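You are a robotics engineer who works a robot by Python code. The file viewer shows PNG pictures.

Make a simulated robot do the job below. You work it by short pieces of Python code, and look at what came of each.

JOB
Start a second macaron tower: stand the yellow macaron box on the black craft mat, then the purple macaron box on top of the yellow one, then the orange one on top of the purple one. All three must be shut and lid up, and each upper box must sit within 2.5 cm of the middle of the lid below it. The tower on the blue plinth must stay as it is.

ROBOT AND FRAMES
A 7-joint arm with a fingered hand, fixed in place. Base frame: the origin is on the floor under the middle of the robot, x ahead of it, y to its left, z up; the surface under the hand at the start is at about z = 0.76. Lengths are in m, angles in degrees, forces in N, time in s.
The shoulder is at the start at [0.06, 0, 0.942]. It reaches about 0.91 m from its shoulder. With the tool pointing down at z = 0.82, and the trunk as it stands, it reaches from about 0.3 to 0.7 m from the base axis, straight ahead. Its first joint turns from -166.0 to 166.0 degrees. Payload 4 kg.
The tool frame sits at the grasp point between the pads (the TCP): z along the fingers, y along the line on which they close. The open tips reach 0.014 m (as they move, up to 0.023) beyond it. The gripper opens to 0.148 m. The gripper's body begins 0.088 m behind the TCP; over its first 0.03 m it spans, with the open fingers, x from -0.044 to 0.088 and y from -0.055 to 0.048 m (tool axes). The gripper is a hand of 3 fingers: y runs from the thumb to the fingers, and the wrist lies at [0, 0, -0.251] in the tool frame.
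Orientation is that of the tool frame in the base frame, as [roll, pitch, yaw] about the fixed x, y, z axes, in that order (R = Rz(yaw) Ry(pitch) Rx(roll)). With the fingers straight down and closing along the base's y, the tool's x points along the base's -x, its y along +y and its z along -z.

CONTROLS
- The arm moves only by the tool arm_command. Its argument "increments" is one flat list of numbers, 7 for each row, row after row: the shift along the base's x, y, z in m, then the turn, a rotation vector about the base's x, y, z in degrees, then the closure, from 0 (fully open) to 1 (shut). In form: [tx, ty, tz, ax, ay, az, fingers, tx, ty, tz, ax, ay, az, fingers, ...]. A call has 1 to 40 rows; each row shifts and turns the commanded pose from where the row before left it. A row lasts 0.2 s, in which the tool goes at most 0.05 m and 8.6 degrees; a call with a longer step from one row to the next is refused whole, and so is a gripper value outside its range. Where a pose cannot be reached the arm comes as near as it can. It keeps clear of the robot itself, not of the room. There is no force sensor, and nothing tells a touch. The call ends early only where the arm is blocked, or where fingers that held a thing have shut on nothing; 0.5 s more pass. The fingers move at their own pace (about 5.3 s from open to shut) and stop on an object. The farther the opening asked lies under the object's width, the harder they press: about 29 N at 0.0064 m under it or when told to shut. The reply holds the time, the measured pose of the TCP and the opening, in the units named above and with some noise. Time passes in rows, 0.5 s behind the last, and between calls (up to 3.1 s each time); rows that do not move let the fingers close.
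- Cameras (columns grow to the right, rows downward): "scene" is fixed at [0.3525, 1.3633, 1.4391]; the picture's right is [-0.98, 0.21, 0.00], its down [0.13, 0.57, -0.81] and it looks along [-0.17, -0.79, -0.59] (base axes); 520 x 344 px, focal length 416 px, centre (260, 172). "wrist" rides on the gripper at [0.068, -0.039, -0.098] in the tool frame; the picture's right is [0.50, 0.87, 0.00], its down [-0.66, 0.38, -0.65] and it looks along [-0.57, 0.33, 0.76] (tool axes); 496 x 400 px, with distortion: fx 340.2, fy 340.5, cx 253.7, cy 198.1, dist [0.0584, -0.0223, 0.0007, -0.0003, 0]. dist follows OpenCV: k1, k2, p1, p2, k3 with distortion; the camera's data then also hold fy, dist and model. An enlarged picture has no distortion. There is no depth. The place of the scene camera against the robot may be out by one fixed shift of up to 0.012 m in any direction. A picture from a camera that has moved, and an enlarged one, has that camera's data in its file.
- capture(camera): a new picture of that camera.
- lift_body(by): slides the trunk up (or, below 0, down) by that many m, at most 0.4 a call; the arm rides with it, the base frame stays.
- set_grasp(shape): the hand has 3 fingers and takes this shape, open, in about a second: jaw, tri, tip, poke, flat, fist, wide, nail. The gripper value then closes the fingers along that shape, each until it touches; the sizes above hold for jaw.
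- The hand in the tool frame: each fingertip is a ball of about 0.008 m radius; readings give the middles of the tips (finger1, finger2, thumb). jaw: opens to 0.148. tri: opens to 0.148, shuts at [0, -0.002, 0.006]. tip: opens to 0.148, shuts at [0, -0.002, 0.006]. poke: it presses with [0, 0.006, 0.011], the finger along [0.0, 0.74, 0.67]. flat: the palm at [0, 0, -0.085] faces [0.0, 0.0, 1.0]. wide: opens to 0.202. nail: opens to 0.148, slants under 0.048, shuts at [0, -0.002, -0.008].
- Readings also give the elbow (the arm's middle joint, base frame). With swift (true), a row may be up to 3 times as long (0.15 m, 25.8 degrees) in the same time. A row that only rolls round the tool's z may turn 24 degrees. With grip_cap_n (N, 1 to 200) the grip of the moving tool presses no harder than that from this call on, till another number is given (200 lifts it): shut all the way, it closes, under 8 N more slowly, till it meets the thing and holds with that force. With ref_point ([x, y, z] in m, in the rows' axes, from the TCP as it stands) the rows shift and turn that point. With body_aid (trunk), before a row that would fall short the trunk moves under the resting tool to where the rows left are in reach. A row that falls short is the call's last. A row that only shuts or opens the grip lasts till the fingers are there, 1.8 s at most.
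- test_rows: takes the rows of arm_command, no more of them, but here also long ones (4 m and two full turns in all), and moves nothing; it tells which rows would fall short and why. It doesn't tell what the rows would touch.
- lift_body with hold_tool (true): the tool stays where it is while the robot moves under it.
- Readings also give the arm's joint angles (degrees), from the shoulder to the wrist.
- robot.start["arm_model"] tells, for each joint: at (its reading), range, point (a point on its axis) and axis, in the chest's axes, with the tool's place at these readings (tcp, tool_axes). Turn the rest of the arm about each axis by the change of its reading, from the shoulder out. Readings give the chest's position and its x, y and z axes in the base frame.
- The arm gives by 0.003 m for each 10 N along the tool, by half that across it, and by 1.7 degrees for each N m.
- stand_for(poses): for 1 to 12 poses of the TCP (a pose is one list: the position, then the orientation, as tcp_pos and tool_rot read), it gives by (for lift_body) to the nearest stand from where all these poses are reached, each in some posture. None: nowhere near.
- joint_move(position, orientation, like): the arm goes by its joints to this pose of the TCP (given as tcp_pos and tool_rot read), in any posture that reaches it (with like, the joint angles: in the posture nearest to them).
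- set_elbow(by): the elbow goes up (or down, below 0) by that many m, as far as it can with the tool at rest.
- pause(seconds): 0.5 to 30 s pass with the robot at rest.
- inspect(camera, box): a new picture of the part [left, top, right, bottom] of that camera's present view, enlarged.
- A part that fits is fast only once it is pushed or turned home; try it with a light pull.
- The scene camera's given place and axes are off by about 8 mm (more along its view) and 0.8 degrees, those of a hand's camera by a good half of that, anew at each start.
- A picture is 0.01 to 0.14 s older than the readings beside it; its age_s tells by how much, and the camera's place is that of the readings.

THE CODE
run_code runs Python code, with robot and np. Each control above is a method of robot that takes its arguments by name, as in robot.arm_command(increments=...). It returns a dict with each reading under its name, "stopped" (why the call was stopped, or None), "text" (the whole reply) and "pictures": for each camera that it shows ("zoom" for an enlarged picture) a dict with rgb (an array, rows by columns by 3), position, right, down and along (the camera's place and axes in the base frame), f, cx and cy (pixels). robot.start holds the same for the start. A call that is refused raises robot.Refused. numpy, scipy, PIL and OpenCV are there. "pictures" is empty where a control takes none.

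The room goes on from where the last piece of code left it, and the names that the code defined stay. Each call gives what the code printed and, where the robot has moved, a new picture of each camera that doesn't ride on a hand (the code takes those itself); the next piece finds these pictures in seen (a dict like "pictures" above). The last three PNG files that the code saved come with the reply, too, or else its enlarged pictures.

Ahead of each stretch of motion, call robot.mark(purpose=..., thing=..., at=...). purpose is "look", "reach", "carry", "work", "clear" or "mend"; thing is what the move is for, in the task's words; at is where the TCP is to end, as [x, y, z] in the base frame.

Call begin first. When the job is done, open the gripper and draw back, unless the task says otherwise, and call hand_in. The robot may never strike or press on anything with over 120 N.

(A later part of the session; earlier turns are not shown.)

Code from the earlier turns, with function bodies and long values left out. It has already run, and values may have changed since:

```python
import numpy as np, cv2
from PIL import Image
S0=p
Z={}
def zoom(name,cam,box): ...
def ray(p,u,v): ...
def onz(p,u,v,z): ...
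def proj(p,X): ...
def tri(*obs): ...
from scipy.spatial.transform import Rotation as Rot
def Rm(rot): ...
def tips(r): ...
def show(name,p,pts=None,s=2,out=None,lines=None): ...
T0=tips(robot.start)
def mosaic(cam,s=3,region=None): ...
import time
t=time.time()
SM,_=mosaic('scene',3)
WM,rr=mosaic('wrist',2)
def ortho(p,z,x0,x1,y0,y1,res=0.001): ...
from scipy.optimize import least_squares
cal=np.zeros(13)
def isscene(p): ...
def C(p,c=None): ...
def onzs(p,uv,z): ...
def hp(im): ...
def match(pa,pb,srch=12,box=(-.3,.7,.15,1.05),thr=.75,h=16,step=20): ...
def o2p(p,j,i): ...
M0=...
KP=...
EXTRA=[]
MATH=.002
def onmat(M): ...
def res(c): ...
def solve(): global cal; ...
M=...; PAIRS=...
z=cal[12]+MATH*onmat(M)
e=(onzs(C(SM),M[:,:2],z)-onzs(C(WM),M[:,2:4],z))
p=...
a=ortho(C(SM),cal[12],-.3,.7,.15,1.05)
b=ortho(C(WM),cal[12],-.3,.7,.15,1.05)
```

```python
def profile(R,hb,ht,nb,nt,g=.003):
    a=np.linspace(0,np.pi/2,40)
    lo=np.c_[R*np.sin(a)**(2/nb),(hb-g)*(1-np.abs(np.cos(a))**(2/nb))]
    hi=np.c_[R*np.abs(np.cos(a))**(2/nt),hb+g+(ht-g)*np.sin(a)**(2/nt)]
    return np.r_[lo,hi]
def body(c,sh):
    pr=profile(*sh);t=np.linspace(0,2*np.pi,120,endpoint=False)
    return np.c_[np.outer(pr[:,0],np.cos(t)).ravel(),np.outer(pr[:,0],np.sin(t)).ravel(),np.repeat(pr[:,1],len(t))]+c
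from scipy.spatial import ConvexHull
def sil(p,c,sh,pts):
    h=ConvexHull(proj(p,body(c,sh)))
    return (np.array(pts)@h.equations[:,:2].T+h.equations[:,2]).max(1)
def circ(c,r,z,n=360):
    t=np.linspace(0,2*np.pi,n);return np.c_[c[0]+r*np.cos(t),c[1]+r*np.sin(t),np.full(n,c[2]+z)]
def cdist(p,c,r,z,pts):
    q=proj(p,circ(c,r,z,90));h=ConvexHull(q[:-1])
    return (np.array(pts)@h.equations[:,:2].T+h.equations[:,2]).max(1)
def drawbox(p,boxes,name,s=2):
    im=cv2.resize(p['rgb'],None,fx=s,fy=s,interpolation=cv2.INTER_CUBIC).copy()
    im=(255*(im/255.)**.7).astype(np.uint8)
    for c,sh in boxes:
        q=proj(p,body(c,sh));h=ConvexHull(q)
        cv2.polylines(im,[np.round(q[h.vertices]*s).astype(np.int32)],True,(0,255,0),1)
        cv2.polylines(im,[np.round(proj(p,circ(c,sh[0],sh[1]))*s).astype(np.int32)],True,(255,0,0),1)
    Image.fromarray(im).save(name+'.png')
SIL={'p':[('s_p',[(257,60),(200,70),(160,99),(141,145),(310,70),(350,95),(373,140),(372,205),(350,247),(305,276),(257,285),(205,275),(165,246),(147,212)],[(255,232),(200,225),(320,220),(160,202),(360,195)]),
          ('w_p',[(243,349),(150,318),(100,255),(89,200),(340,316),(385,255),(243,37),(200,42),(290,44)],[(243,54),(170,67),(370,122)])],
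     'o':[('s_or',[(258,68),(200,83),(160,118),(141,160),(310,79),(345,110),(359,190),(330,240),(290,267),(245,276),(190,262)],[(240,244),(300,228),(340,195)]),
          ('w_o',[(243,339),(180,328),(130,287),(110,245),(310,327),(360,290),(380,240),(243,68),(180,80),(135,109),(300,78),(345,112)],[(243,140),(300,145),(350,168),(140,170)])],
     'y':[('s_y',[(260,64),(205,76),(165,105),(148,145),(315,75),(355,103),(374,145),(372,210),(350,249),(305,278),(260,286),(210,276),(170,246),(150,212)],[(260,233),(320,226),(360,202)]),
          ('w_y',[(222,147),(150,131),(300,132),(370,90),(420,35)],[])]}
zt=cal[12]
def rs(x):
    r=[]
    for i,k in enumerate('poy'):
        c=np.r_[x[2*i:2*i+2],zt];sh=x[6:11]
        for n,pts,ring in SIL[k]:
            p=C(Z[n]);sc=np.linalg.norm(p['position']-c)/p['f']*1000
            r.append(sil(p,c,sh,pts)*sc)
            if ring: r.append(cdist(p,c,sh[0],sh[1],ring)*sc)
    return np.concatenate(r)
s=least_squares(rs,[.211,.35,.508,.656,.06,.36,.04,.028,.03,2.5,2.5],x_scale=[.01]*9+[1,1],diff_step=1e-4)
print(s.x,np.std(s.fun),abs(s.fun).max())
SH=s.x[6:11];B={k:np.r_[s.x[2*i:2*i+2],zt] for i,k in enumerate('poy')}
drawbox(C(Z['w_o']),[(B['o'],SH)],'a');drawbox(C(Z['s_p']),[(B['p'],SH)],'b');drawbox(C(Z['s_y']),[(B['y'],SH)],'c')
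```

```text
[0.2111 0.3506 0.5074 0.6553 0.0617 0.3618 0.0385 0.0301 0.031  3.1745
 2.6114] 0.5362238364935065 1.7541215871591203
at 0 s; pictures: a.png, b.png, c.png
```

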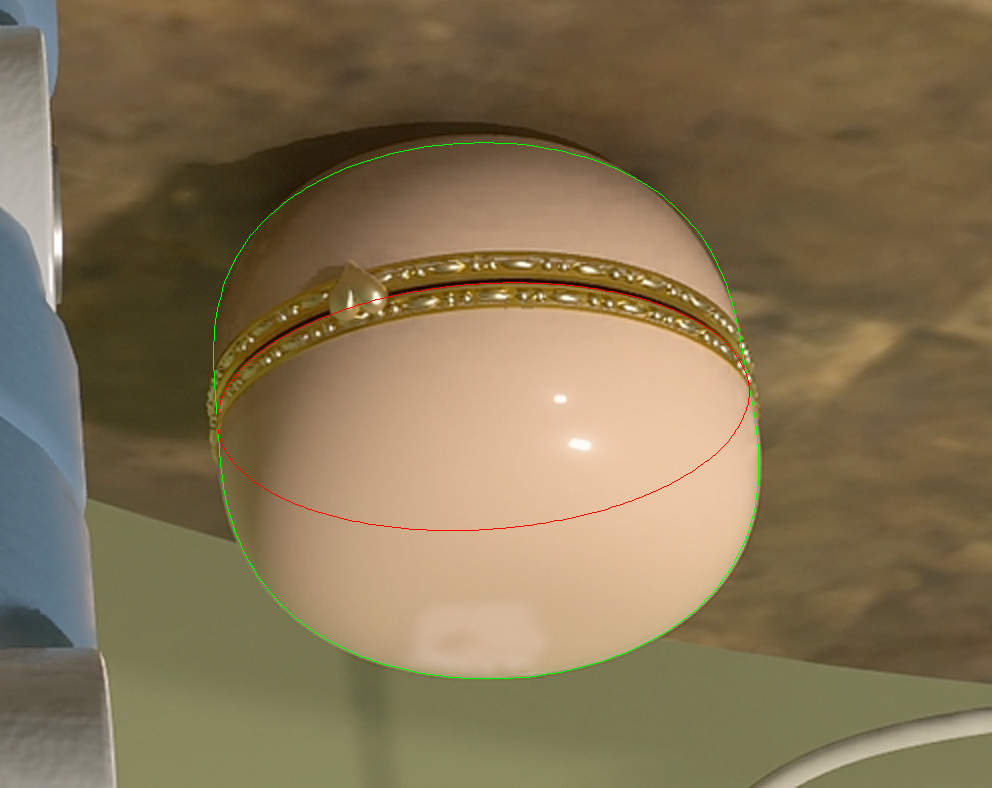

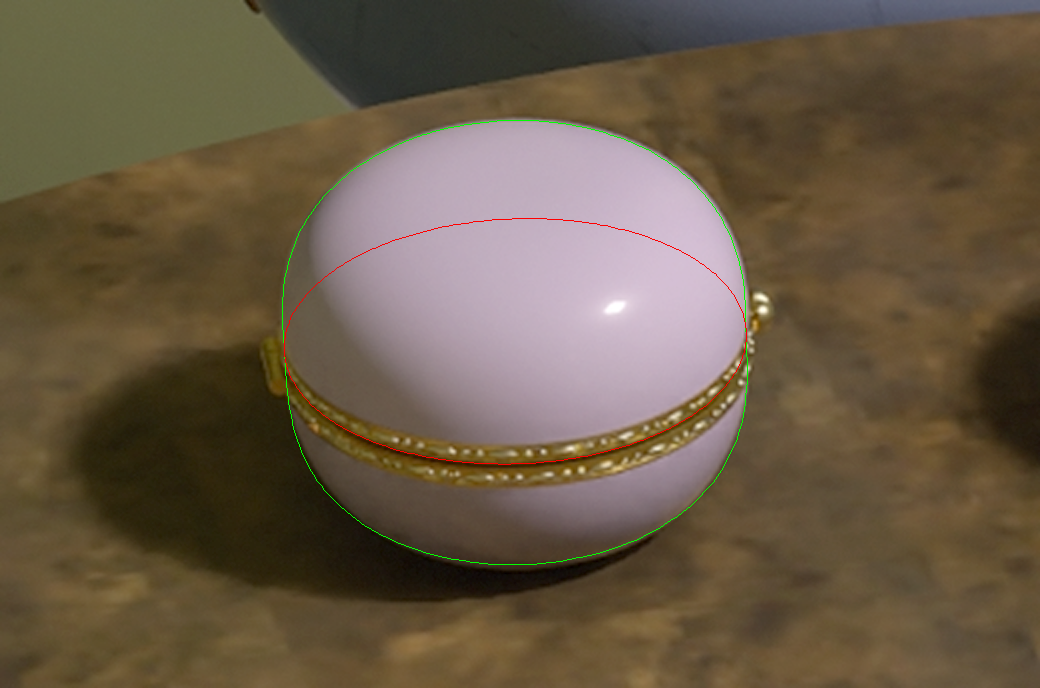

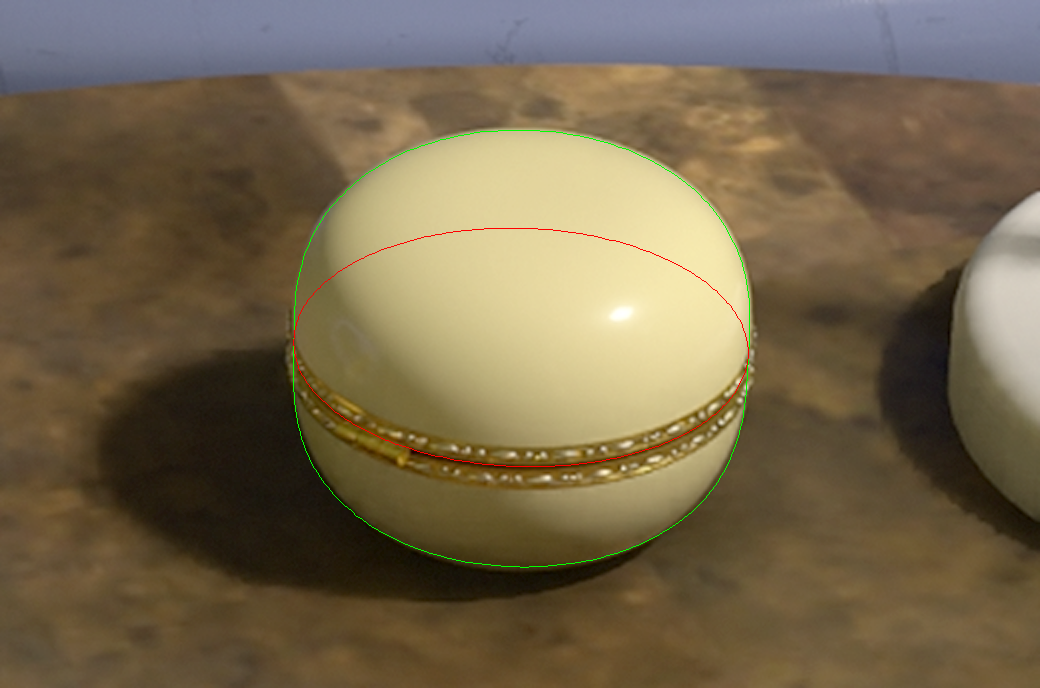

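```python
def rs(x):
    r=[]
    for i,k in enumerate('poy'):
        c=np.r_[x[2*i:2*i+2],zt];sh=x[6:11].copy();sc_=[1,x[12],x[13]][i];sh[:3]*=sc_
        for n,pts,ring in SIL[k]:
            p=C(Z[n]);sc=np.linalg.norm(p['position']-c)/p['f']*1000
            r.append(sil(p,c,sh,pts)*sc)
            if ring: r.append(cdist(p,c,x[11]*sc_,sh[1],ring)*sc)
    return np.concatenate(r)
s=least_squares(rs,[.211,.35,.508,.656,.06,.36,.04,.028,.03,2.5,2.5,.039,1,1],x_scale=[.01]*9+[1,1,.01,.1,.1],diff_step=1e-4)
print(s.x,np.std(s.fun),abs(s.fun).max())
def ang(k,n,u,v,z=.79):
    X=onz(C(Z[n]),u,v,z)-B[k];return np.degrees(np.arctan2(X[1],X[0])),np.hypot(*X[:2])
print('y hinge',ang('y','s_y',167,215,.788),ang('y','s_y',203,229,.788),ang('y','w_y',214,150,.788))
print('o hinge',ang('o','s_or',172,240,.788),ang('o','s_or',207,247,.788),'clasp',ang('o','w_o',178,148,.791))
print('p clasp',ang('p','w_p',318,67,.791))
sm=C(SM)
for n,(u,v) in dict(polefoot=(976,390),l=(910,397),r=(1040,397),n=(975,428),f=(975,363)).items(): print(n,onz(sm,u,v,.782))
pf=onz(sm,976,390,.782)
print([ (z,proj(sm,[pf[0],pf[1],z])) for z in (.9,1.,1.05,1.1)])
p=zoom('s_tw2','scene',[300,130,375,255]);show('s_tw2',p,s=3)
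R0=Rm([180,0,180])
def eul(R): return Rot.from_matrix(R).as_euler('xyz',degrees=True)
def Rz(a): return Rot.from_euler('z',a,degrees=True).as_matrix()
def tilt(az,t): return Rot.from_rotvec(np.radians(t)*np.array([np.sin(np.radians(az)),-np.cos(np.radians(az)),0])).as_matrix()
az=np.degrees(np.arctan2(B['o'][1],B['o'][0]-.061));print('az',az)
for t in (0,25,30,32,34,36,38,40,45):
    R=tilt(az,t)@Rz(az-30)@R0
    print(t,R[:,2],robot.stand_for(poses=[[.5074,.6553,.79]+list(map(float,eul(R)))])['text'])
```

```text
[0.2112 0.3506 0.5074 0.6552 0.0618 0.3619 0.0384 0.0307 0.0305 3.2617
 2.5745 0.0393 0.9992 0.9997] 0.5224398449999128 1.8195636523319574
y hinge (np.float64(23.77626447790557), np.float64(0.03963178939553346)) (np.float64(45.389202286478934), np.float64(0.037834186555300214)) (np.float64(30.100266572582555), np.float64(0.042654457044272065))
o hinge (np.float64(46.68023605269268), np.float64(0.040335441741420106)) (np.float64(67.43969426889204), np.float64(0.03871541658087985)) clasp (np.float64(-119.54958320382794), np.float64(0.04132681517670768))
p clasp (np.float64(-179.46424047428437), np.float64(0.041171086657486734))
polefoot [-0.0851  0.3611  0.782 ]
l [-0.0165  0.3602  0.782 ]
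r [-0.1426  0.3869  0.782 ]
n [-0.0603  0.4272  0.782 ]
f [-0.1024  0.3099  0.782 ]
[(0.9, array([[988.6627, 282.2039]])), (1.0, array([[1000.6553,  180.0858]])), (1.05, array([[1007.1489,  124.7928]])), (1.1, array([[1014.0117,   66.3561]]))]
s_tw2 (344, 520, 3) {'position': array([0.3525, 1.3633, 1.4391]), 'right': array([-0.9767,  0.2145,  0.    ]), 'down': array([ 0.126 ,  0.5736, -0.8094]), 'along': array([-0.1736, -0.7905, -0.5873]), 'f': 1145.4, 'cx': 46.7, 'cy': 115.6, 'age_s': 0.038}
az 55.73562867333405
0 [-0.  0. -1.] by: None
25 [ 0.2379  0.3493 -0.9063] by: None
30 [ 0.2815  0.4132 -0.866 ] by: None
32 [ 0.2984  0.438  -0.848 ] by: None
34 [ 0.3148  0.4621 -0.829 ] by: None
36 [ 0.3309  0.4858 -0.809 ] by: None
38 [ 0.3466  0.5088 -0.788 ] by: None
40 [ 0.3619  0.5312 -0.766 ] by: None
45 [ 0.3981  0.5844 -0.7071] by: 0.0
at 0 s; pictures: scene, s_tw2.png
```

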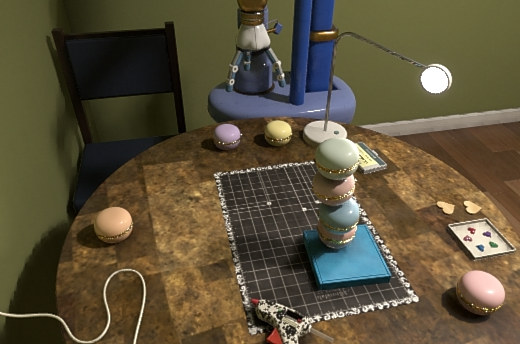

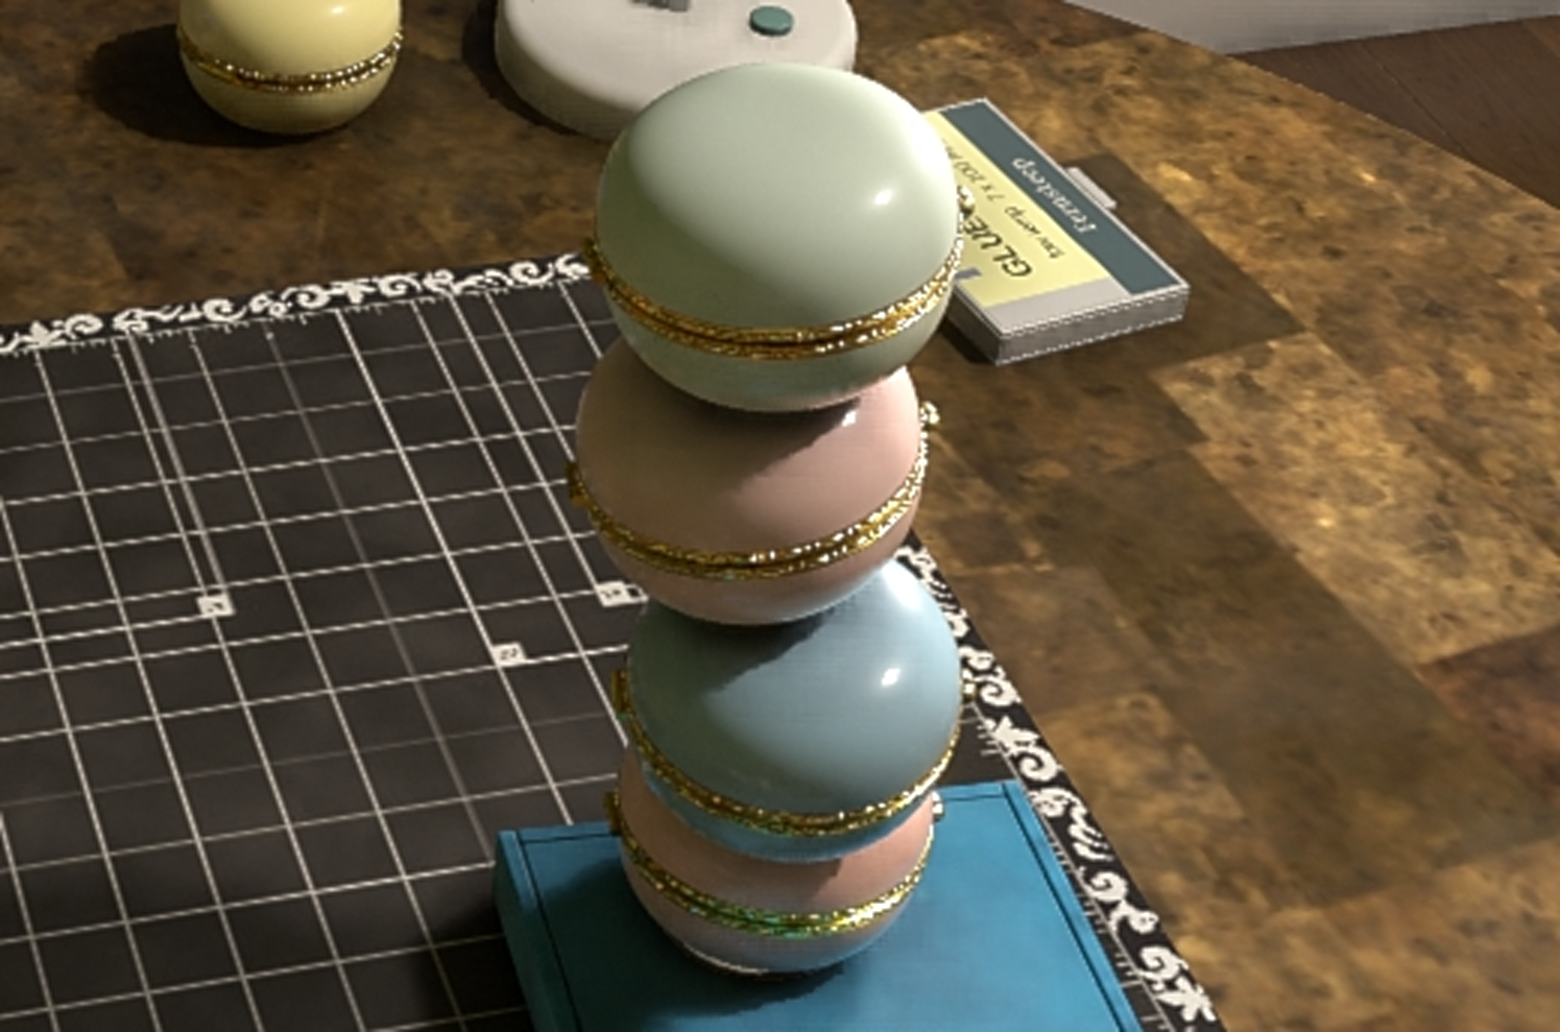

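```python
AM=robot.start['arm_model']
def fk(q,chest=(0.0013,0,0.9429)):
    R=np.eye(3);t=np.zeros(3);pts=[]
    for i in range(7):
        a=np.array(AM['axis'][i]);a/=np.linalg.norm(a);p=np.array(AM['point'][i])
        pts.append(R@p+t+chest)
        Ri=Rot.from_rotvec(a*np.radians(q[i]-AM['at'][i])).as_matrix()
        t=R@(p-Ri@p)+t;R=R@Ri
    return R@np.array(AM['tcp'])+t+chest,R@np.array(AM['tool_axes']).T,np.array(pts)
for e in (2,10,20,30,40,50):
    q=list(AM['at']);q[3]=e;_,_,P=fk(q);print(e,np.linalg.norm(P[5]-P[1]))
P0=np.array(robot.start['tcp_pos'])
def longrows(ps,p=None,R=None,g=0):
    p=P0 if p is None else p;R=R0 if R is None else R;rows=[]
    for p1,R1 in ps:
        rows+=list(np.array(p1)-p)+list(Rot.from_matrix(R1@R.T).as_rotvec(degrees=True))+[g];p=np.array(p1);R=R1
    return [float(v) for v in rows]
for t in (33,36,38,40,42,45):
    R=tilt(az,t)@Rz(az-30)@R0
    g=np.array([.5074,.6553,.79])
    print(t,robot.test_rows(increments=longrows([([.17,.57,.95],R0),(g-.08*R[:,2],R),(g,R)]))['text'])
```

```text
2 0.6611013374432302
10 0.6637816849579642
20 0.6625862371568433
30 0.6563501077243098
40 0.6451208152150544
50 0.628983931247118
33 every row is in reach
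fingertips at the last pose, as now bent (base frame): [[0.43, 0.668, 0.762], [0.547, 0.714, 0.829], [0.547, 0.588, 0.762]]
36 every row is in reach
fingertips at the last pose, as now bent (base frame): [[0.431, 0.67, 0.761], [0.546, 0.712, 0.833], [0.548, 0.59, 0.761]]
38 every row is in reach
fingertips at the last pose, as now bent (base frame): [[0.431, 0.67, 0.76], [0.545, 0.711, 0.835], [0.549, 0.591, 0.76]]
40 every row is in reach
fingertips at the last pose, as now bent (base frame): [[0.432, 0.671, 0.759], [0.544, 0.709, 0.838], [0.549, 0.591, 0.759]]
42 every row is in reach
fingertips at the last pose, as now bent (base frame): [[0.433, 0.672, 0.758], [0.543, 0.708, 0.84], [0.55, 0.592, 0.758]]
45 every row is in reach
fingertips at the last pose, as now bent (base frame): [[0.434, 0.674, 0.756], [0.541, 0.706, 0.843], [0.551, 0.594, 0.756]]
at 0 s; pictures: scene
```

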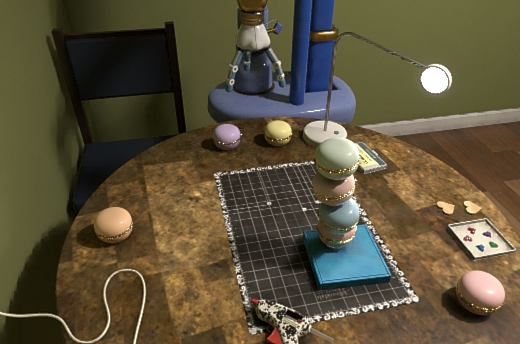

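```python
from scipy.spatial.transform import Slerp
from scipy.special import comb
CUR=dict(p=P0.copy(),R=R0.copy(),g=0.0)
LOG=[]
def plan(ctrl,R1=None,n=10,g=None,rot=(0,1),start=None,ease=(1,1)):
    st=start or CUR
    P=np.array([st['p']]+[np.array(c,float) for c in ctrl]);k=len(P)-1
    u=np.linspace(0,1,600)
    Q=sum(comb(k,i)*((1-u)**(k-i)*u**i)[:,None]*P[i] for i in range(k+1))
    L=np.r_[0,np.cumsum(np.linalg.norm(np.diff(Q,axis=0),axis=1))]+u*1e-9;L/=L[-1]
    t=np.arange(1,n+1)/n
    s={(1,1):.5-.5*np.cos(np.pi*t),(1,0):1-np.cos(np.pi*t/2),(0,1):np.sin(np.pi*t/2),(0,0):t}[ease]
    pts=np.c_[[np.interp(s,L,Q[:,i]) for i in range(3)]].T
    R1=st['R'] if R1 is None else R1
    w=np.clip((t-rot[0])/(rot[1]-rot[0]),0,1);w=.5-.5*np.cos(np.pi*w)
    Rs=Slerp([0,1],Rot.from_matrix([st['R'],R1]))(w).as_matrix()
    g=st['g'] if g is None else g
    return [dict(p=a,R=b,g=g) for a,b in zip(pts,Rs)]
def rows(path):
    out=[];c=CUR
    for w in path:
        out+=list(w['p']-c['p'])+list(Rot.from_matrix(w['R']@c['R'].T).as_rotvec(degrees=True))+[w['g']];c=w
    return [float(v) for v in out]
def go(path,**kw):
    global CUR,LAST
    r=robot.arm_command(increments=rows(path),**kw)
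    CUR=dict(path[-1]);LAST=r;LOG.append(r)
    print(r['text']);print('stopped',r['stopped'],'err',np.array(r['tcp_pos'])-CUR['p'],Rot.from_matrix(Rm(r['tool_rot'])@CUR['R'].T).as_rotvec(degrees=True))
    return r
def L(v): return [round(float(a),4) for a in v]
Ry_=Rz(-25)@R0
y=B['y']
path=plan([[y[0],y[1],.93],[y[0],y[1],.855]],Ry_,n=8,g=.27)
print(robot.test_rows(increments=rows(path))['text'])
robot.mark(purpose='reach',thing='yellow macaron box',at=L([y[0],y[1],.785]))
r1=go(path)
WM1,_=mosaic('wrist',2)
drawbox(C(WM1),[(B['y'],SH),(B['p'],SH)],'a',s=1)
p=zoom('s_h1','scene',[240,90,320,150]);show('s_h1',C(p),tips(r1))
```

```text
every row is in reach
fingertips at the last pose, as now bent (base frame): [[0.013, 0.428, 0.849], [0.142, 0.368, 0.849], [0.026, 0.286, 0.849]]
t: 2.0
tcp_pos: [0.0607, 0.36, 0.8541]
tool_rot: [180.0, 0.0, 155.1]
grip_width: 0.1064
shape: jaw
fingertips: [[0.054, 0.0307, 0.0062], [-0.0538, 0.031, 0.0058], [0.0001, -0.062, 0.0058]]
joint angles: [-75.1, 7.6, 15.8, 119.5, -2.6, 53.1, 27.2]
elbow: [0.0702, 0.0795, 1.2698]
joints allow a turn about the tool's z of: [150.0, -200.0]
trunk travel left (down, up): [-0.377, 0.213]
chest position: [0.0012, -0.0001, 0.943]
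chest axes: [[1.0, 0.0, 0.0001], [0.0, 1.0, 0.0], [-0.0001, 0.0, 1.0]]
stopped None err [-0.001  -0.0018 -0.0009] [0.  0.  0.1]
s_h1 (344, 520, 3) {'position': array([0.3525, 1.3633, 1.4391]), 'right': array([-0.9767,  0.2145,  0.    ]), 'down': array([ 0.126 ,  0.5736, -0.8094]), 'along': array([-0.1736, -0.7905, -0.5873]), 'f': 2386.2, 'cx': 145.3, 'cy': 470.1, 'age_s': 0.084}
at 2 s; pictures: scene, a.png, s_h1.png
```

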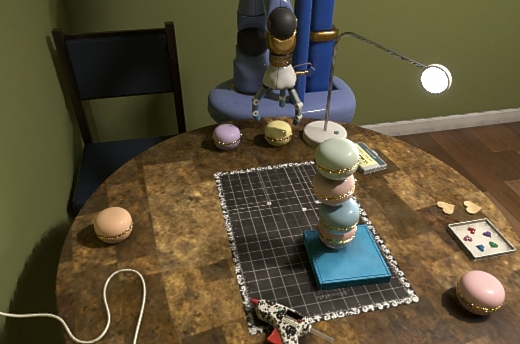

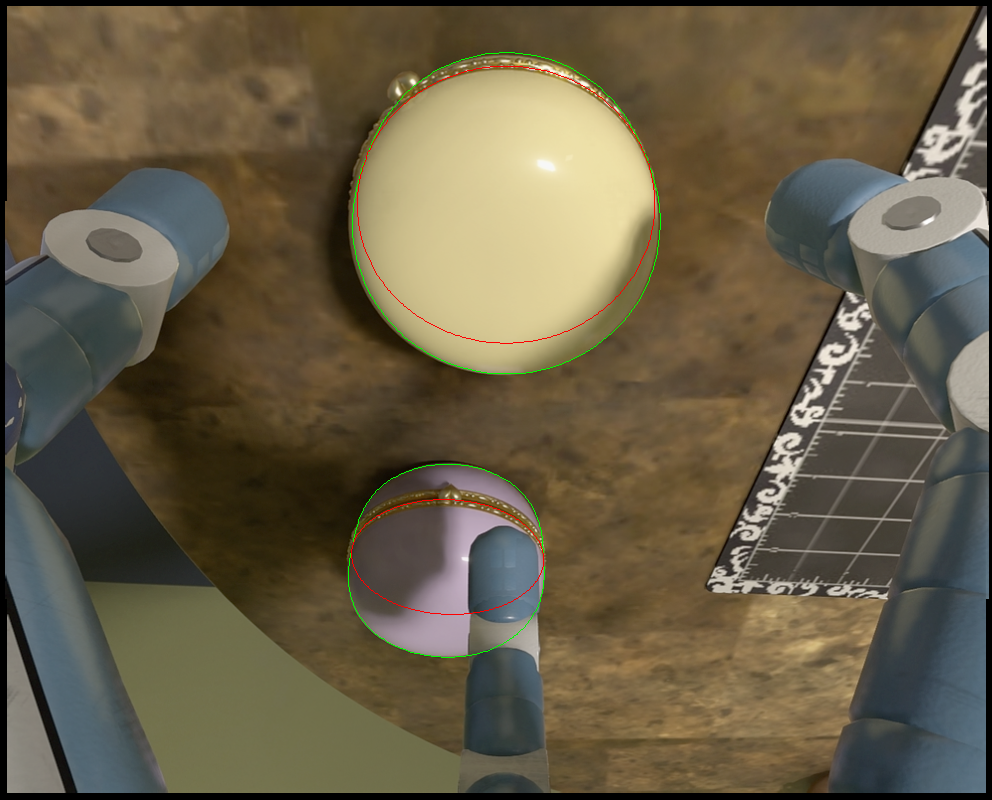

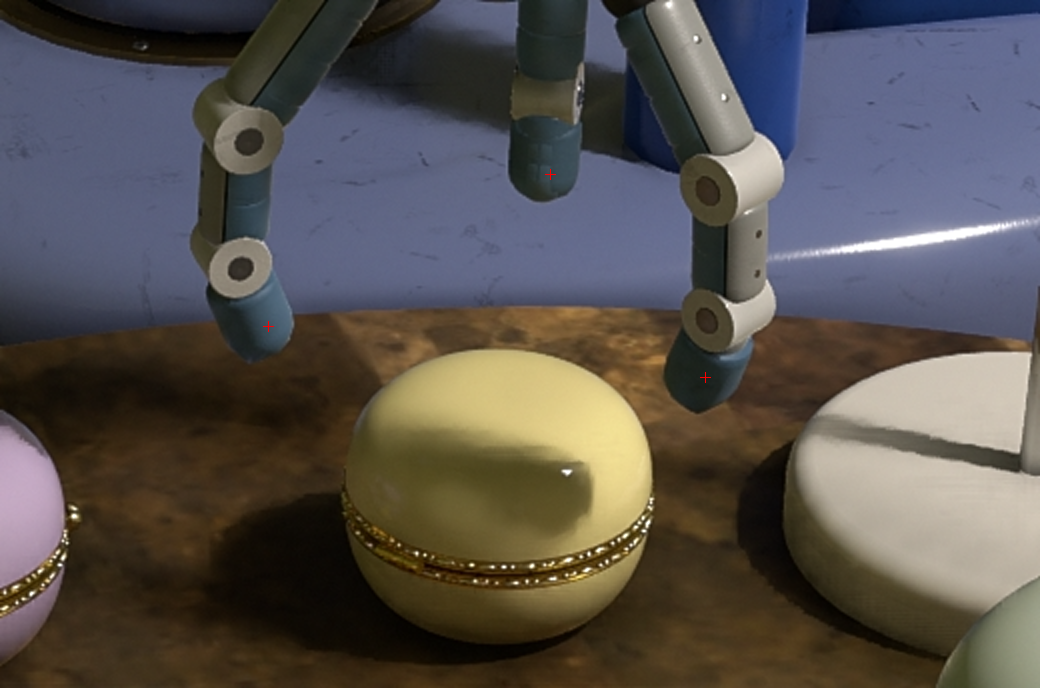

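```python
M1=match(SM,WM1,srch=6);M2=match(WM,WM1,srch=6);print(len(M1),len(M2))
PAIRS+= [(SM,WM1,M1),(WM,WM1,M2)]
solve()
for pa,pb,M in PAIRS:
    z=cal[12]+MATH*onmat(M);e=(onzs(C(pa),M[:,:2],z)-onzs(C(pb),M[:,2:4],z))*1000;print(np.median(abs(e),0),np.median(e[onmat(M)],0),np.median(e[~onmat(M)],0))
for w,r,R in ((WM,robot.start,R0),(WM1,r1,Ry_)):
    print(R.T@(w['position']-r['tcp_pos']),R.T@np.c_[w['right'],w['down'],w['along']])
print(R0.T@(WM['position']-P0),Ry_.T@(WM1['position']-CUR['p']))
print(rr['text'],rr['taken'])
p=zoom('w_y1','wrist',[160,15,345,200])
def edgefit(p,c,sh,w=6,N=72):
    q=proj(p,body(c,sh));h=ConvexHull(q);V=q[h.vertices];ctr=V.mean(0)
    lab=cv2.GaussianBlur(cv2.cvtColor(p['rgb'],cv2.COLOR_RGB2LAB).astype(np.float32),(0,0),.8);out=[]
    for a in np.linspace(0,2*np.pi,N,endpoint=False):
        n=np.array([np.cos(a),np.sin(a)]);v=V[np.argmax(V@n)]
        t=np.arange(-w,w+.01,.25);xy=(v+t[:,None]*n-.5).astype(np.float32)
        if xy.min()<2 or xy[:,0].max()>lab.shape[1]-3 or xy[:,1].max()>lab.shape[0]-3: continue
        s=cv2.remap(lab,xy[None,:,0].copy(),xy[None,:,1].copy(),cv2.INTER_LINEAR)[0]
        g=np.linalg.norm(s[4:]-s[:-4],axis=1);i=np.argmax(g)
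        if g[i]>3: out.append(v+t[i+2]*n)
    return np.array(out)
zt=cal[12]
E={k:[(n,edgefit(C(Z[n]),B[k],SH,w=8)) for n in ns] for k,ns in dict(p=['s_p','w_p'],o=['s_or','w_o'],y=['s_y','w_y','w_y1']).items()}
def rs(x):
    return np.concatenate([sil(C(Z[n]),np.r_[x[2*i:2*i+2],zt],[x[6],.0295,x[7]-.0295,x[8],x[9]],pts)*np.linalg.norm(Z[n]['position']-B[k])/Z[n]['f']*1000 for i,k in enumerate('poy') for n,pts in E[k]])
s=least_squares(rs,[.211,.35,.508,.656,.061,.361,.0385,.06,2.8,2.6],x_scale=[.01]*8+[1,1],diff_step=1e-4,loss='cauchy',f_scale=.3)
print(s.x,np.median(abs(s.fun)))
x=s.x;SH=[x[6],.0295,x[7]-.0295,x[8],x[9]];B={k:np.r_[s.x[2*i:2*i+2],zt] for i,k in enumerate('poy')}
drawbox(C(Z['w_y1']),[(B['y'],SH)],'a');drawbox(C(Z['w_o']),[(B['o'],SH)],'b')
```

```text
160 155
scene [-0.01    0.0009 -0.0109] [ 0.982   0.1954 -0.1243] wrist [ 0.0011 -0.0015 -0.0037] [-0.0419  0.1893  0.523 ] z 0.7604229250825348 cost 18.176477176221855
 sd [0.0031 0.0013 0.0021 0.0014 0.0013 0.0031 0.0007 0.0005 0.0006 0.0009
 0.0025 0.0023 0.0006]
[0.05   0.0391 0.    ] [0.0755 0.003  0.    ] [-0.0141 -0.0079  0.    ]
[0.0535 0.0839 0.    ] [0.0684 0.1914 0.    ] [ 0.015  -0.0154  0.    ]
[0.0697 0.0965 0.    ] [0.0176 0.152  0.    ] [ 0.0154 -0.0159  0.    ]
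[ 0.0696 -0.0409 -0.0975] [[ 0.4992 -0.6565 -0.5655]
 [ 0.8664  0.3783  0.3258]
 [ 0.     -0.6527  0.7576]]
[ 0.0676 -0.0396 -0.0989] [[ 0.5019 -0.6542 -0.5658]
 [ 0.8649  0.3795  0.3284]
 [ 0.     -0.6542  0.7563]]
[ 0.0696 -0.0409 -0.0975] [ 0.0678 -0.0417 -0.098 ]
taken 
w_y1 (394, 496, 3) {'position': array([-0.0173,  0.3527,  0.953 ]), 'right': array([-0.0893,  0.996 ,  0.    ]), 'down': array([0.7533, 0.0675, 0.6542]), 'along': array([ 0.6516,  0.0585, -0.7563]), 'f': 735.3, 'cx': 250.4, 'cy': 390.0, 'age_s': 0.049}
code9:5: RuntimeWarning: divide by zero encountered in power
  hi=np.c_[R*np.abs(np.cos(a))**(2/nt),hb+g+(ht-g)*np.sin(a)**(2/nt)]
code5:15: RuntimeWarning: invalid value encountered in divide
  x=x/z;y=y/z
Traceback (most recent call last):
  File "code13", line 27, in <module>
    s=least_squares(rs,[.211,.35,.508,.656,.061,.361,.0385,.06,2.8,2.6],x_scale=[.01]*8+[1,1],diff_step=1e-4,loss='cauchy',f_scale=.3)
  File "code13", line 26, in rs
    return np.concatenate([sil(C(Z[n]),np.r_[x[2*i:2*i+2],zt],[x[6],.0295,x[7]-.0295,x[8],x[9]],pts)*np.linalg.norm(Z[n]['position']-B[k])/Z[n]['f']*1000 for i,k in enumerate('poy') for n,pts in E[k]])
                           ~~~^^^^^^^^^^^^^^^^^^^^^^^^^^^^^^^^^^^^^^^^^^^^^^^^^^^^^^^^^^^^^^^^^^^^^^
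  File "code9", line 12, in sil
    h=ConvexHull(proj(p,body(c,sh)))
ValueError: Points cannot contain NaN
at 2 s; pictures: w_y1.png
```

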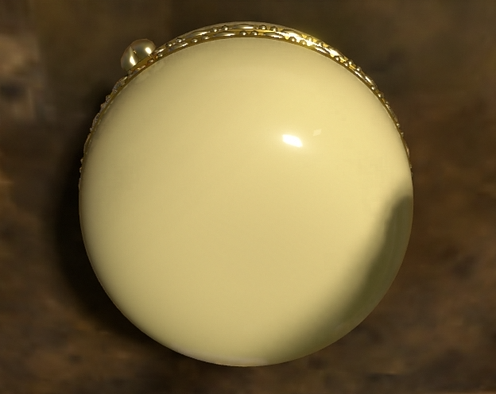

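```python
s=least_squares(rs,[.211,.35,.5075,.655,.061,.361,.0385,.06,2.8,2.6],x_scale=[.001]*8+[.1,.1],diff_step=1e-4,loss='soft_l1',f_scale=.2,bounds=([0]*6+[.03,.05,2,2],[1]*6+[.045,.07,5,5]))
print(s.x,np.median(abs(s.fun)))
x=s.x;SH=[x[6],.0295,x[7]-.0295,x[8],x[9]];B={k:np.r_[s.x[2*i:2*i+2],zt] for i,k in enumerate('poy')}
drawbox(C(Z['w_y1']),[(B['y'],SH)],'a');drawbox(C(Z['w_o']),[(B['o'],SH)],'b')
OFF=np.array([.0678,-.0391,-.098])
ACAM=Rot.from_matrix(np.array([[.5005,-.6553,-.5657],[.8657,.3789,.3271],[0,-.6535,.757]])).as_matrix()
def camtcp(w=None):
    w=w or robot.capture(camera='wrist')['pictures']['wrist']
    R=Rot.from_matrix(np.c_[w['right'],w['down'],w['along']]@ACAM.T).as_matrix()
    return w['position']-R@OFF,R
print(camtcp(WM)[0],camtcp()[0],CUR['p'],fk(r1['joint angles'],r1['chest position'])[0])
```

```text
[0.2109 0.3502 0.5071 0.6555 0.0616 0.3609 0.0384 0.0603 3.0191 2.8806] 0.2621464018199659
[0.1301 0.3361 0.9576] [0.0608 0.3596 0.8551] [0.0617 0.3618 0.855 ] [0.0624 0.3601 0.8571]
at 2 s; pictures: a.png, b.png
```

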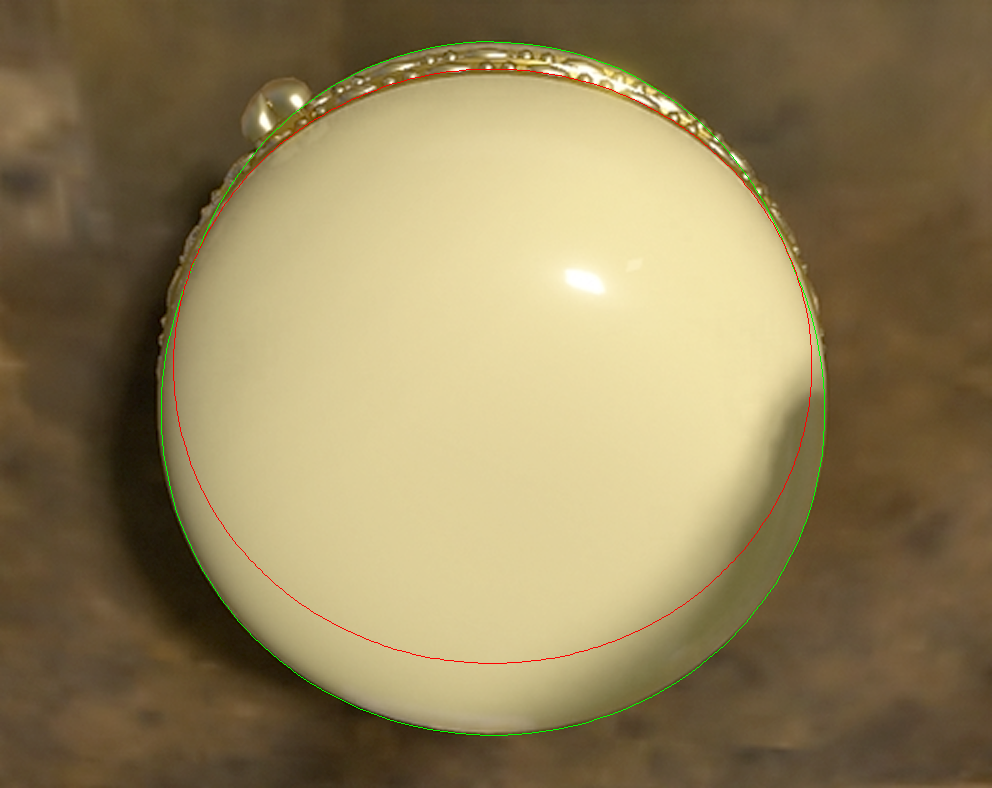

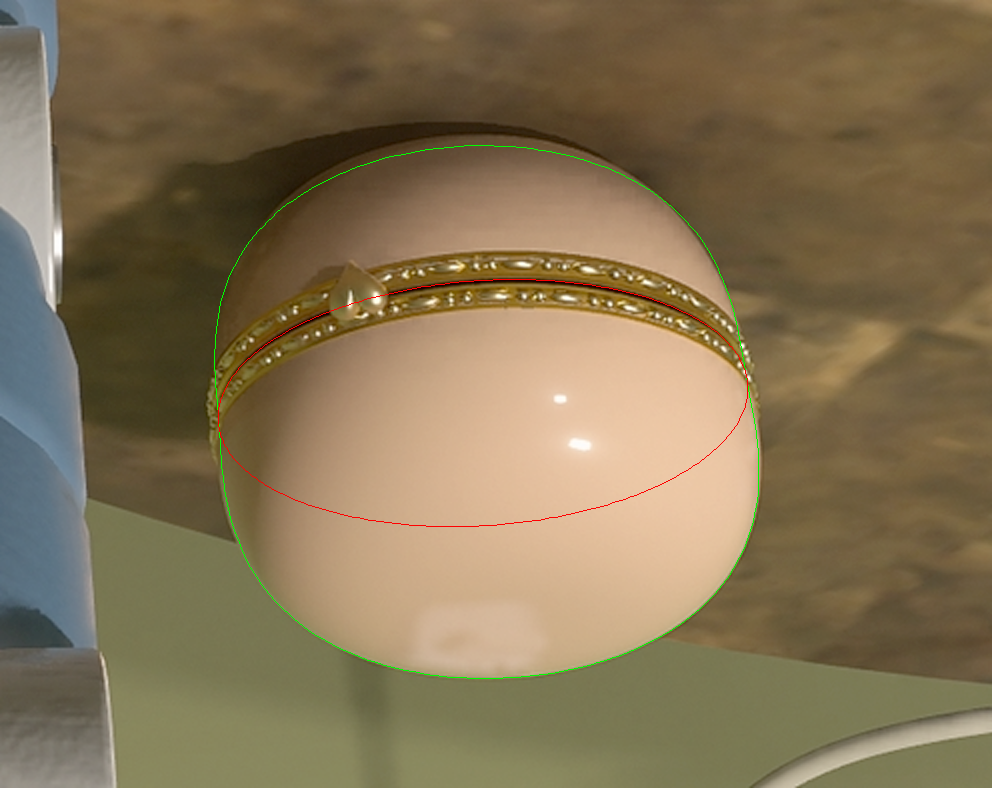

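```python
CUR['p']=np.array([.0607,.3599,.8548])
y=B['y'];GZ=.7875
robot.mark(purpose='reach',thing='yellow macaron box',at=L([y[0],y[1],GZ]))
path=plan([[y[0],y[1],GZ]],n=6)
path.append(dict(path[-1],g=1.0))
r2=go(path,grip_cap_n=10)
print(camtcp()[0])
WM2,_=mosaic('wrist',2)
drawbox(C(WM2),[(B['y'],SH)],'a',s=1)
p=zoom('s_h2','scene',[240,100,320,160]);drawbox(C(p),[(B['y'],SH)],'s_h2')
```

```text
t: 5.6
tcp_pos: [0.0618, 0.3616, 0.7863]
tool_rot: [179.9, 0.0, 155.1]
grip_width: 0.0724
shape: jaw
fingertips: [[0.0374, 0.0227, 0.0058], [-0.037, 0.0208, 0.0061], [0.0001, -0.0458, 0.0065]]
joint angles: [-76.0, 15.4, 15.4, 124.1, -6.2, 41.1, 30.3]
elbow: [0.0789, 0.1231, 1.2592]
joints allow a turn about the tool's z of: [150.0, -250.0]
trunk travel left (down, up): [-0.377, 0.213]
chest position: [0.0013, 0.0001, 0.9429]
chest axes: [[1.0, 0.0, 0.0], [0.0, 1.0, -0.0002], [0.0, 0.0002, 1.0]]
stopped None err [ 0.0002  0.0007 -0.0012] [ 0.0907 -0.0422  0.1   ]
[0.0606 0.3626 0.7861]
s_h2 (344, 520, 3) {'position': array([0.3525, 1.3633, 1.4391]), 'right': array([-0.9767,  0.2145,  0.    ]), 'down': array([ 0.126 ,  0.5736, -0.8094]), 'along': array([-0.1736, -0.7905, -0.5873]), 'f': 2386.2, 'cx': 145.3, 'cy': 412.8, 'age_s': 0.035}
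at 6 s; pictures: scene, a.png, s_h2.png
```

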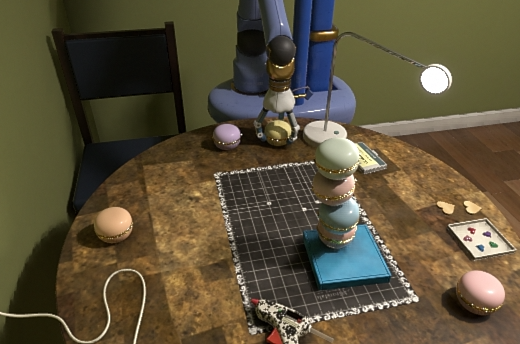

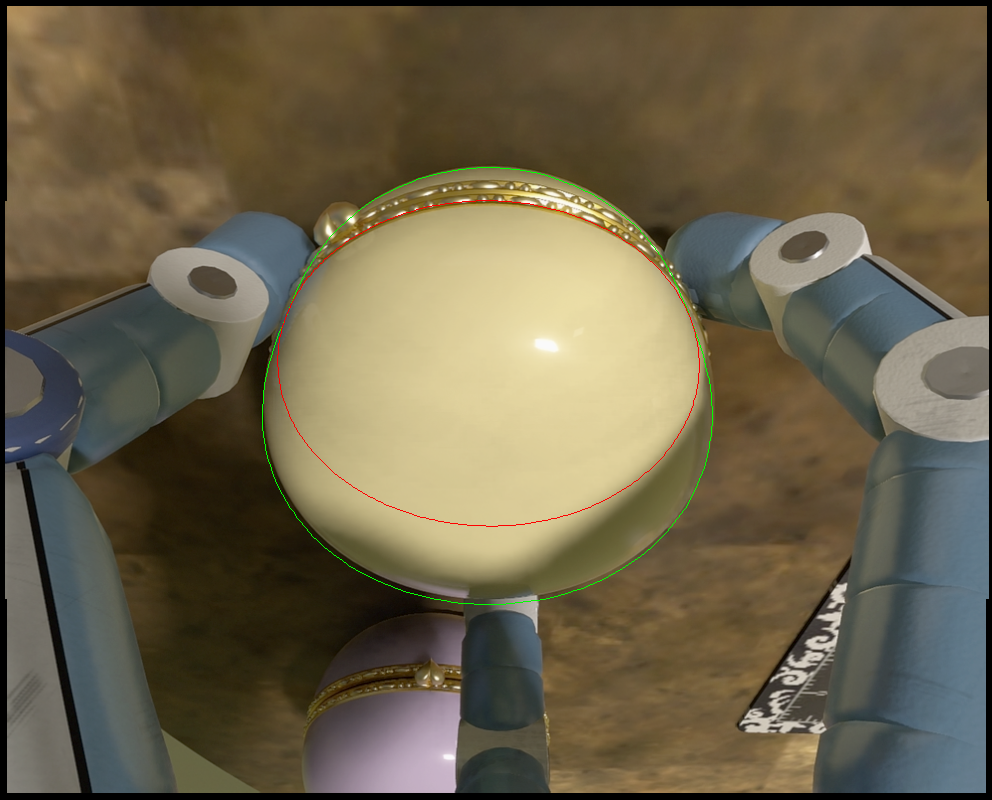

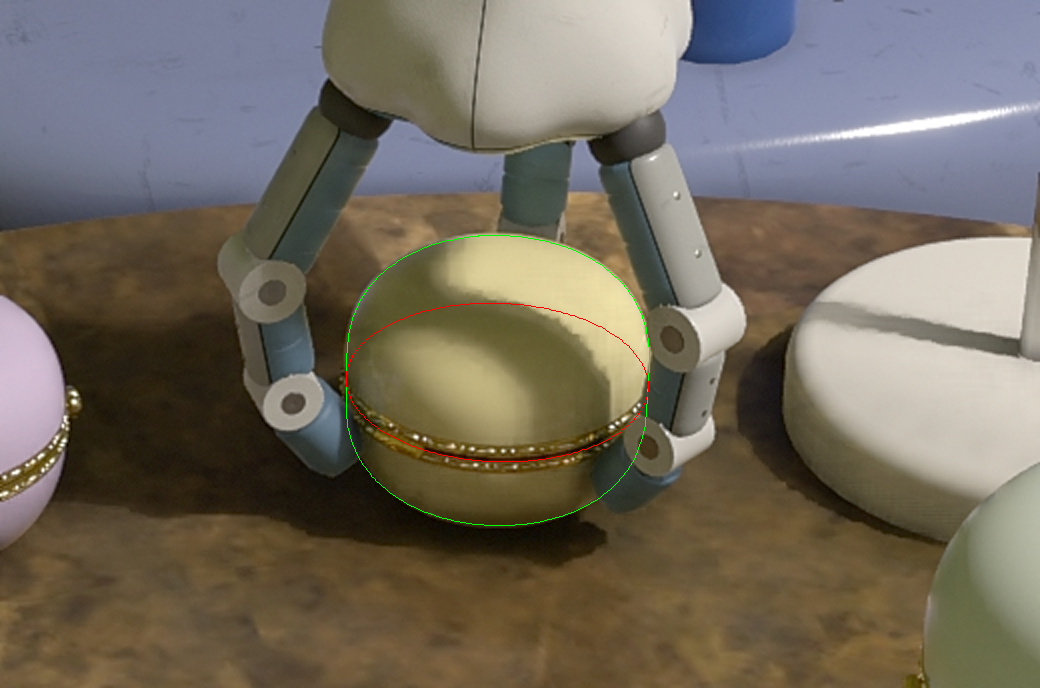

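```python
TW=np.array([.18,.56])
robot.mark(purpose='carry',thing='yellow macaron box',at=L([*TW,GZ+.002]))
path=plan([[y[0],y[1],.88],[*TW,.89],[*TW,GZ+.012]],n=16)
r3=go(path)
print(camtcp()[0])
WM3,_=mosaic('wrist',2)
cy=B['y']+CUR['p']-[y[0],y[1],GZ]
drawbox(C(WM3),[(cy,SH)],'a',s=1)
u,v=proj(C(S0),cy+[0,0,.04])[0];print(u,v)
p=zoom('s_h3','scene',[int(u-43),int(v-29),int(u+43),int(v+29)]);drawbox(C(p),[(cy,SH)],'s_h3')
```

```text
t: 9.3
tcp_pos: [0.1811, 0.5612, 0.7977]
tool_rot: [180.0, 0.0, 155.1]
grip_width: 0.044
shape: jaw
fingertips: [[0.0209, 0.0122, 0.0039], [-0.0198, 0.0098, 0.0026], [0.0004, -0.0277, 0.004]]
joint angles: [-72.1, 45.5, 10.2, 69.8, -8.1, 65.4, 17.5]
elbow: [0.1346, 0.2516, 1.1516]
joints allow a turn about the tool's z of: [180.0, -210.0]
trunk travel left (down, up): [-0.377, 0.213]
chest position: [0.0013, 0.0002, 0.9424]
chest axes: [[1.0, 0.0, 0.0], [0.0, 1.0, -0.0003], [0.0, 0.0003, 1.0]]
stopped None err [ 0.0011  0.0012 -0.0018] [-0.   0.   0.1]
[0.1787 0.5597 0.7979]
251.94613621249184 172.06155807821267
s_h3 (344, 520, 3) {'position': array([0.3525, 1.3633, 1.4391]), 'right': array([-0.9767,  0.2145,  0.    ]), 'down': array([ 0.126 ,  0.5736, -0.8094]), 'along': array([-0.1736, -0.7905, -0.5873]), 'f': 2468.5, 'cx': 313.4, 'cy': 172.0, 'age_s': 0.076}
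at 9 s; pictures: scene, a.png, s_h3.png
```

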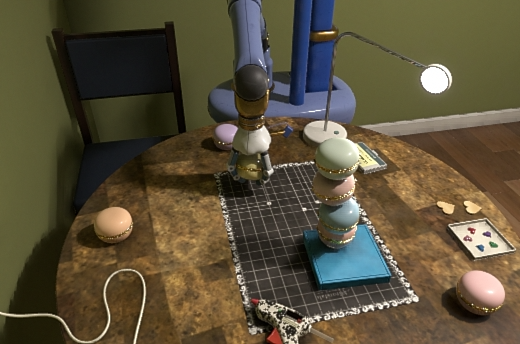

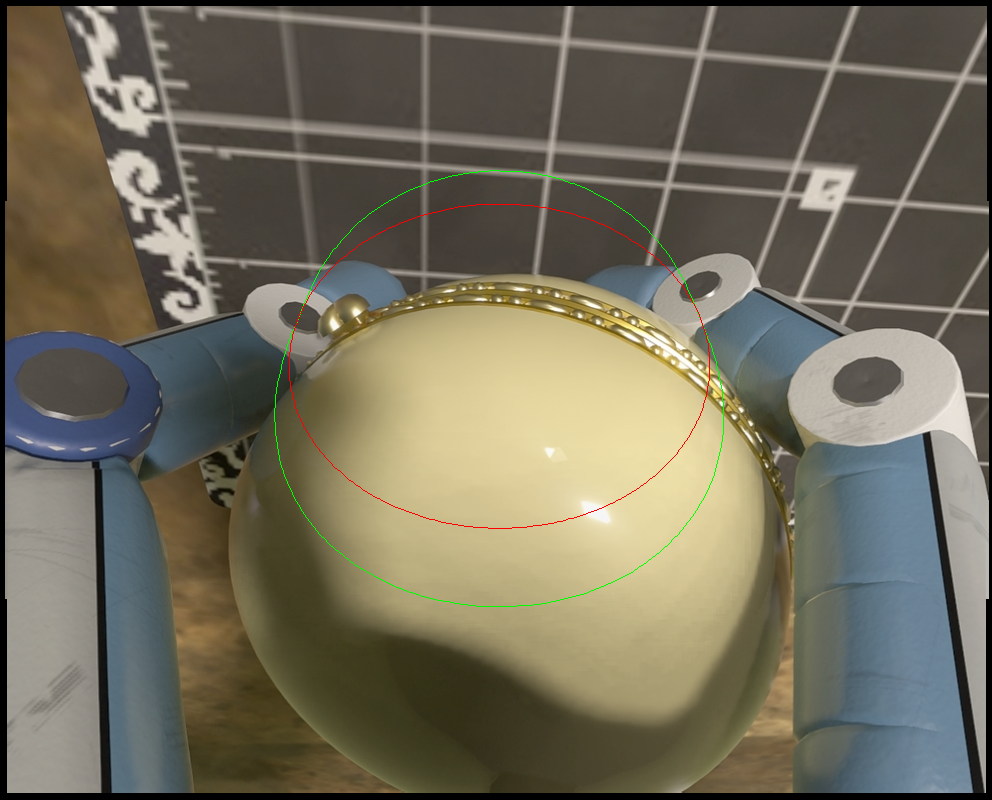

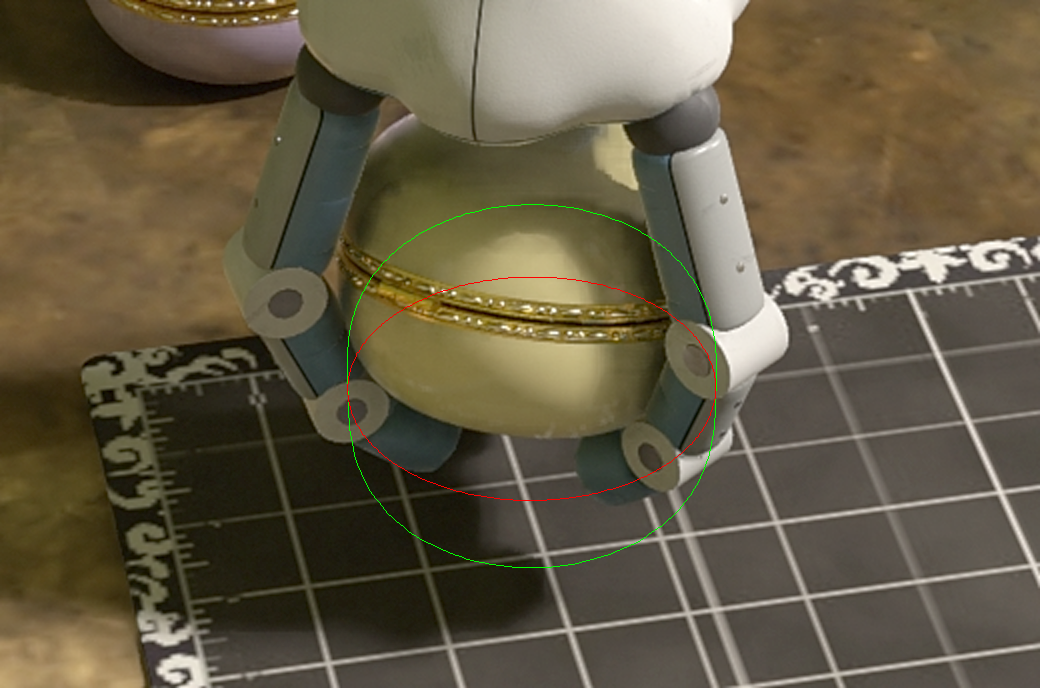

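```python
def Rt(x): return Rot.from_rotvec([x[3],x[4],0]).as_matrix()
def body5(x,sh=None):
    sh=sh or SH
    return (body(np.zeros(3),sh)-[0,0,sh[1]])@Rt(x).T+x[:3]
RR=.0388
def ring5(x,r=None,z=0,n=180): return circ(np.zeros(3),r or RR,z,n)@Rt(x).T+x[:3]
def hd(q,pts):
    h=ConvexHull(q);return (np.array(pts)@h.equations[:,:2].T+h.equations[:,2]).max(1)
def fit5(obs,x0,flat=False):
    def f(x):
        r=[]
        for p,sp,rp in obs:
            p=C(p);sc=np.linalg.norm(p['position']-x0[:3])/p['f']*1000
            if len(sp): r.append(hd(proj(p,body5(x)),sp)*sc)
            if len(rp): r.append(hd(proj(p,ring5(x))[:-1],rp)*sc*2)
        if flat: r.append(x[3:]*1e4)
        return np.concatenate(r)
    x0=np.array(x0,float)
    s=least_squares(lambda d:f(x0+(d-1)*[.01,.01,.01,.2,.2]),np.ones(5),diff_step=1e-3,loss='soft_l1',f_scale=.5)
    x=x0+(s.x-1)*[.01,.01,.01,.2,.2]
    print('centre',x[:3],'tilt',np.degrees(x[3:]),'res mm',np.median(abs(s.fun)),abs(s.fun).max());return x
def draw5(p,xs,name,s=2,pts=None):
    p=C(p)
    im=cv2.resize(p['rgb'],None,fx=s,fy=s,interpolation=cv2.INTER_CUBIC).copy();im=(255*(im/255.)**.75).astype(np.uint8)
    for x in xs:
        q=proj(p,body5(x));h=ConvexHull(q)
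        cv2.polylines(im,[np.round(q[h.vertices]*s).astype(np.int32)],True,(0,255,0),1)
        cv2.polylines(im,[np.round(proj(p,ring5(x))*s).astype(np.int32)],True,(255,0,0),1)
    if pts is not None:
        for u,v in proj(p,pts): cv2.drawMarker(im,(int(round(u*s)),int(round(v*s))),(255,0,255),cv2.MARKER_CROSS,12,2)
    Image.fromarray(im).save(name+'.png')
H=lambda a:np.array(a)/2
xy3=fit5([(WM3,[(229,550),(245,470),(250,650),(310,730),(400,785),(700,760),(770,670),(520,274)],[(420,302),(500,295),(600,314),(700,370),(760,450)]),
 (Z['s_h3'],H([(380,145),(355,200),(350,335),(400,395),(480,430),(560,438)]),H([(370,273),(480,311),(560,322),(640,322)]))],[.18,.56,.826,0,0])
draw5(WM3,[xy3],'a',1,tips(r3));draw5(Z['s_h3'],[xy3],'b',2,tips(r3))
q=(tips(r3)-xy3[:3])@Rt(xy3);print(np.c_[np.hypot(q[:,0],q[:,1]),q[:,2]],body5(xy3)[:,2].min())
```

```text
centre [0.1808 0.5621 0.8335] tilt [ 19.0502 -12.333 ] res mm 0.739079771291579 3.2500315887744273
[[ 0.0229 -0.04  ]
 [ 0.0194 -0.0401]
 [ 0.0414 -0.0259]] 0.7990892861165847
at 9 s; pictures: a.png, b.png
```

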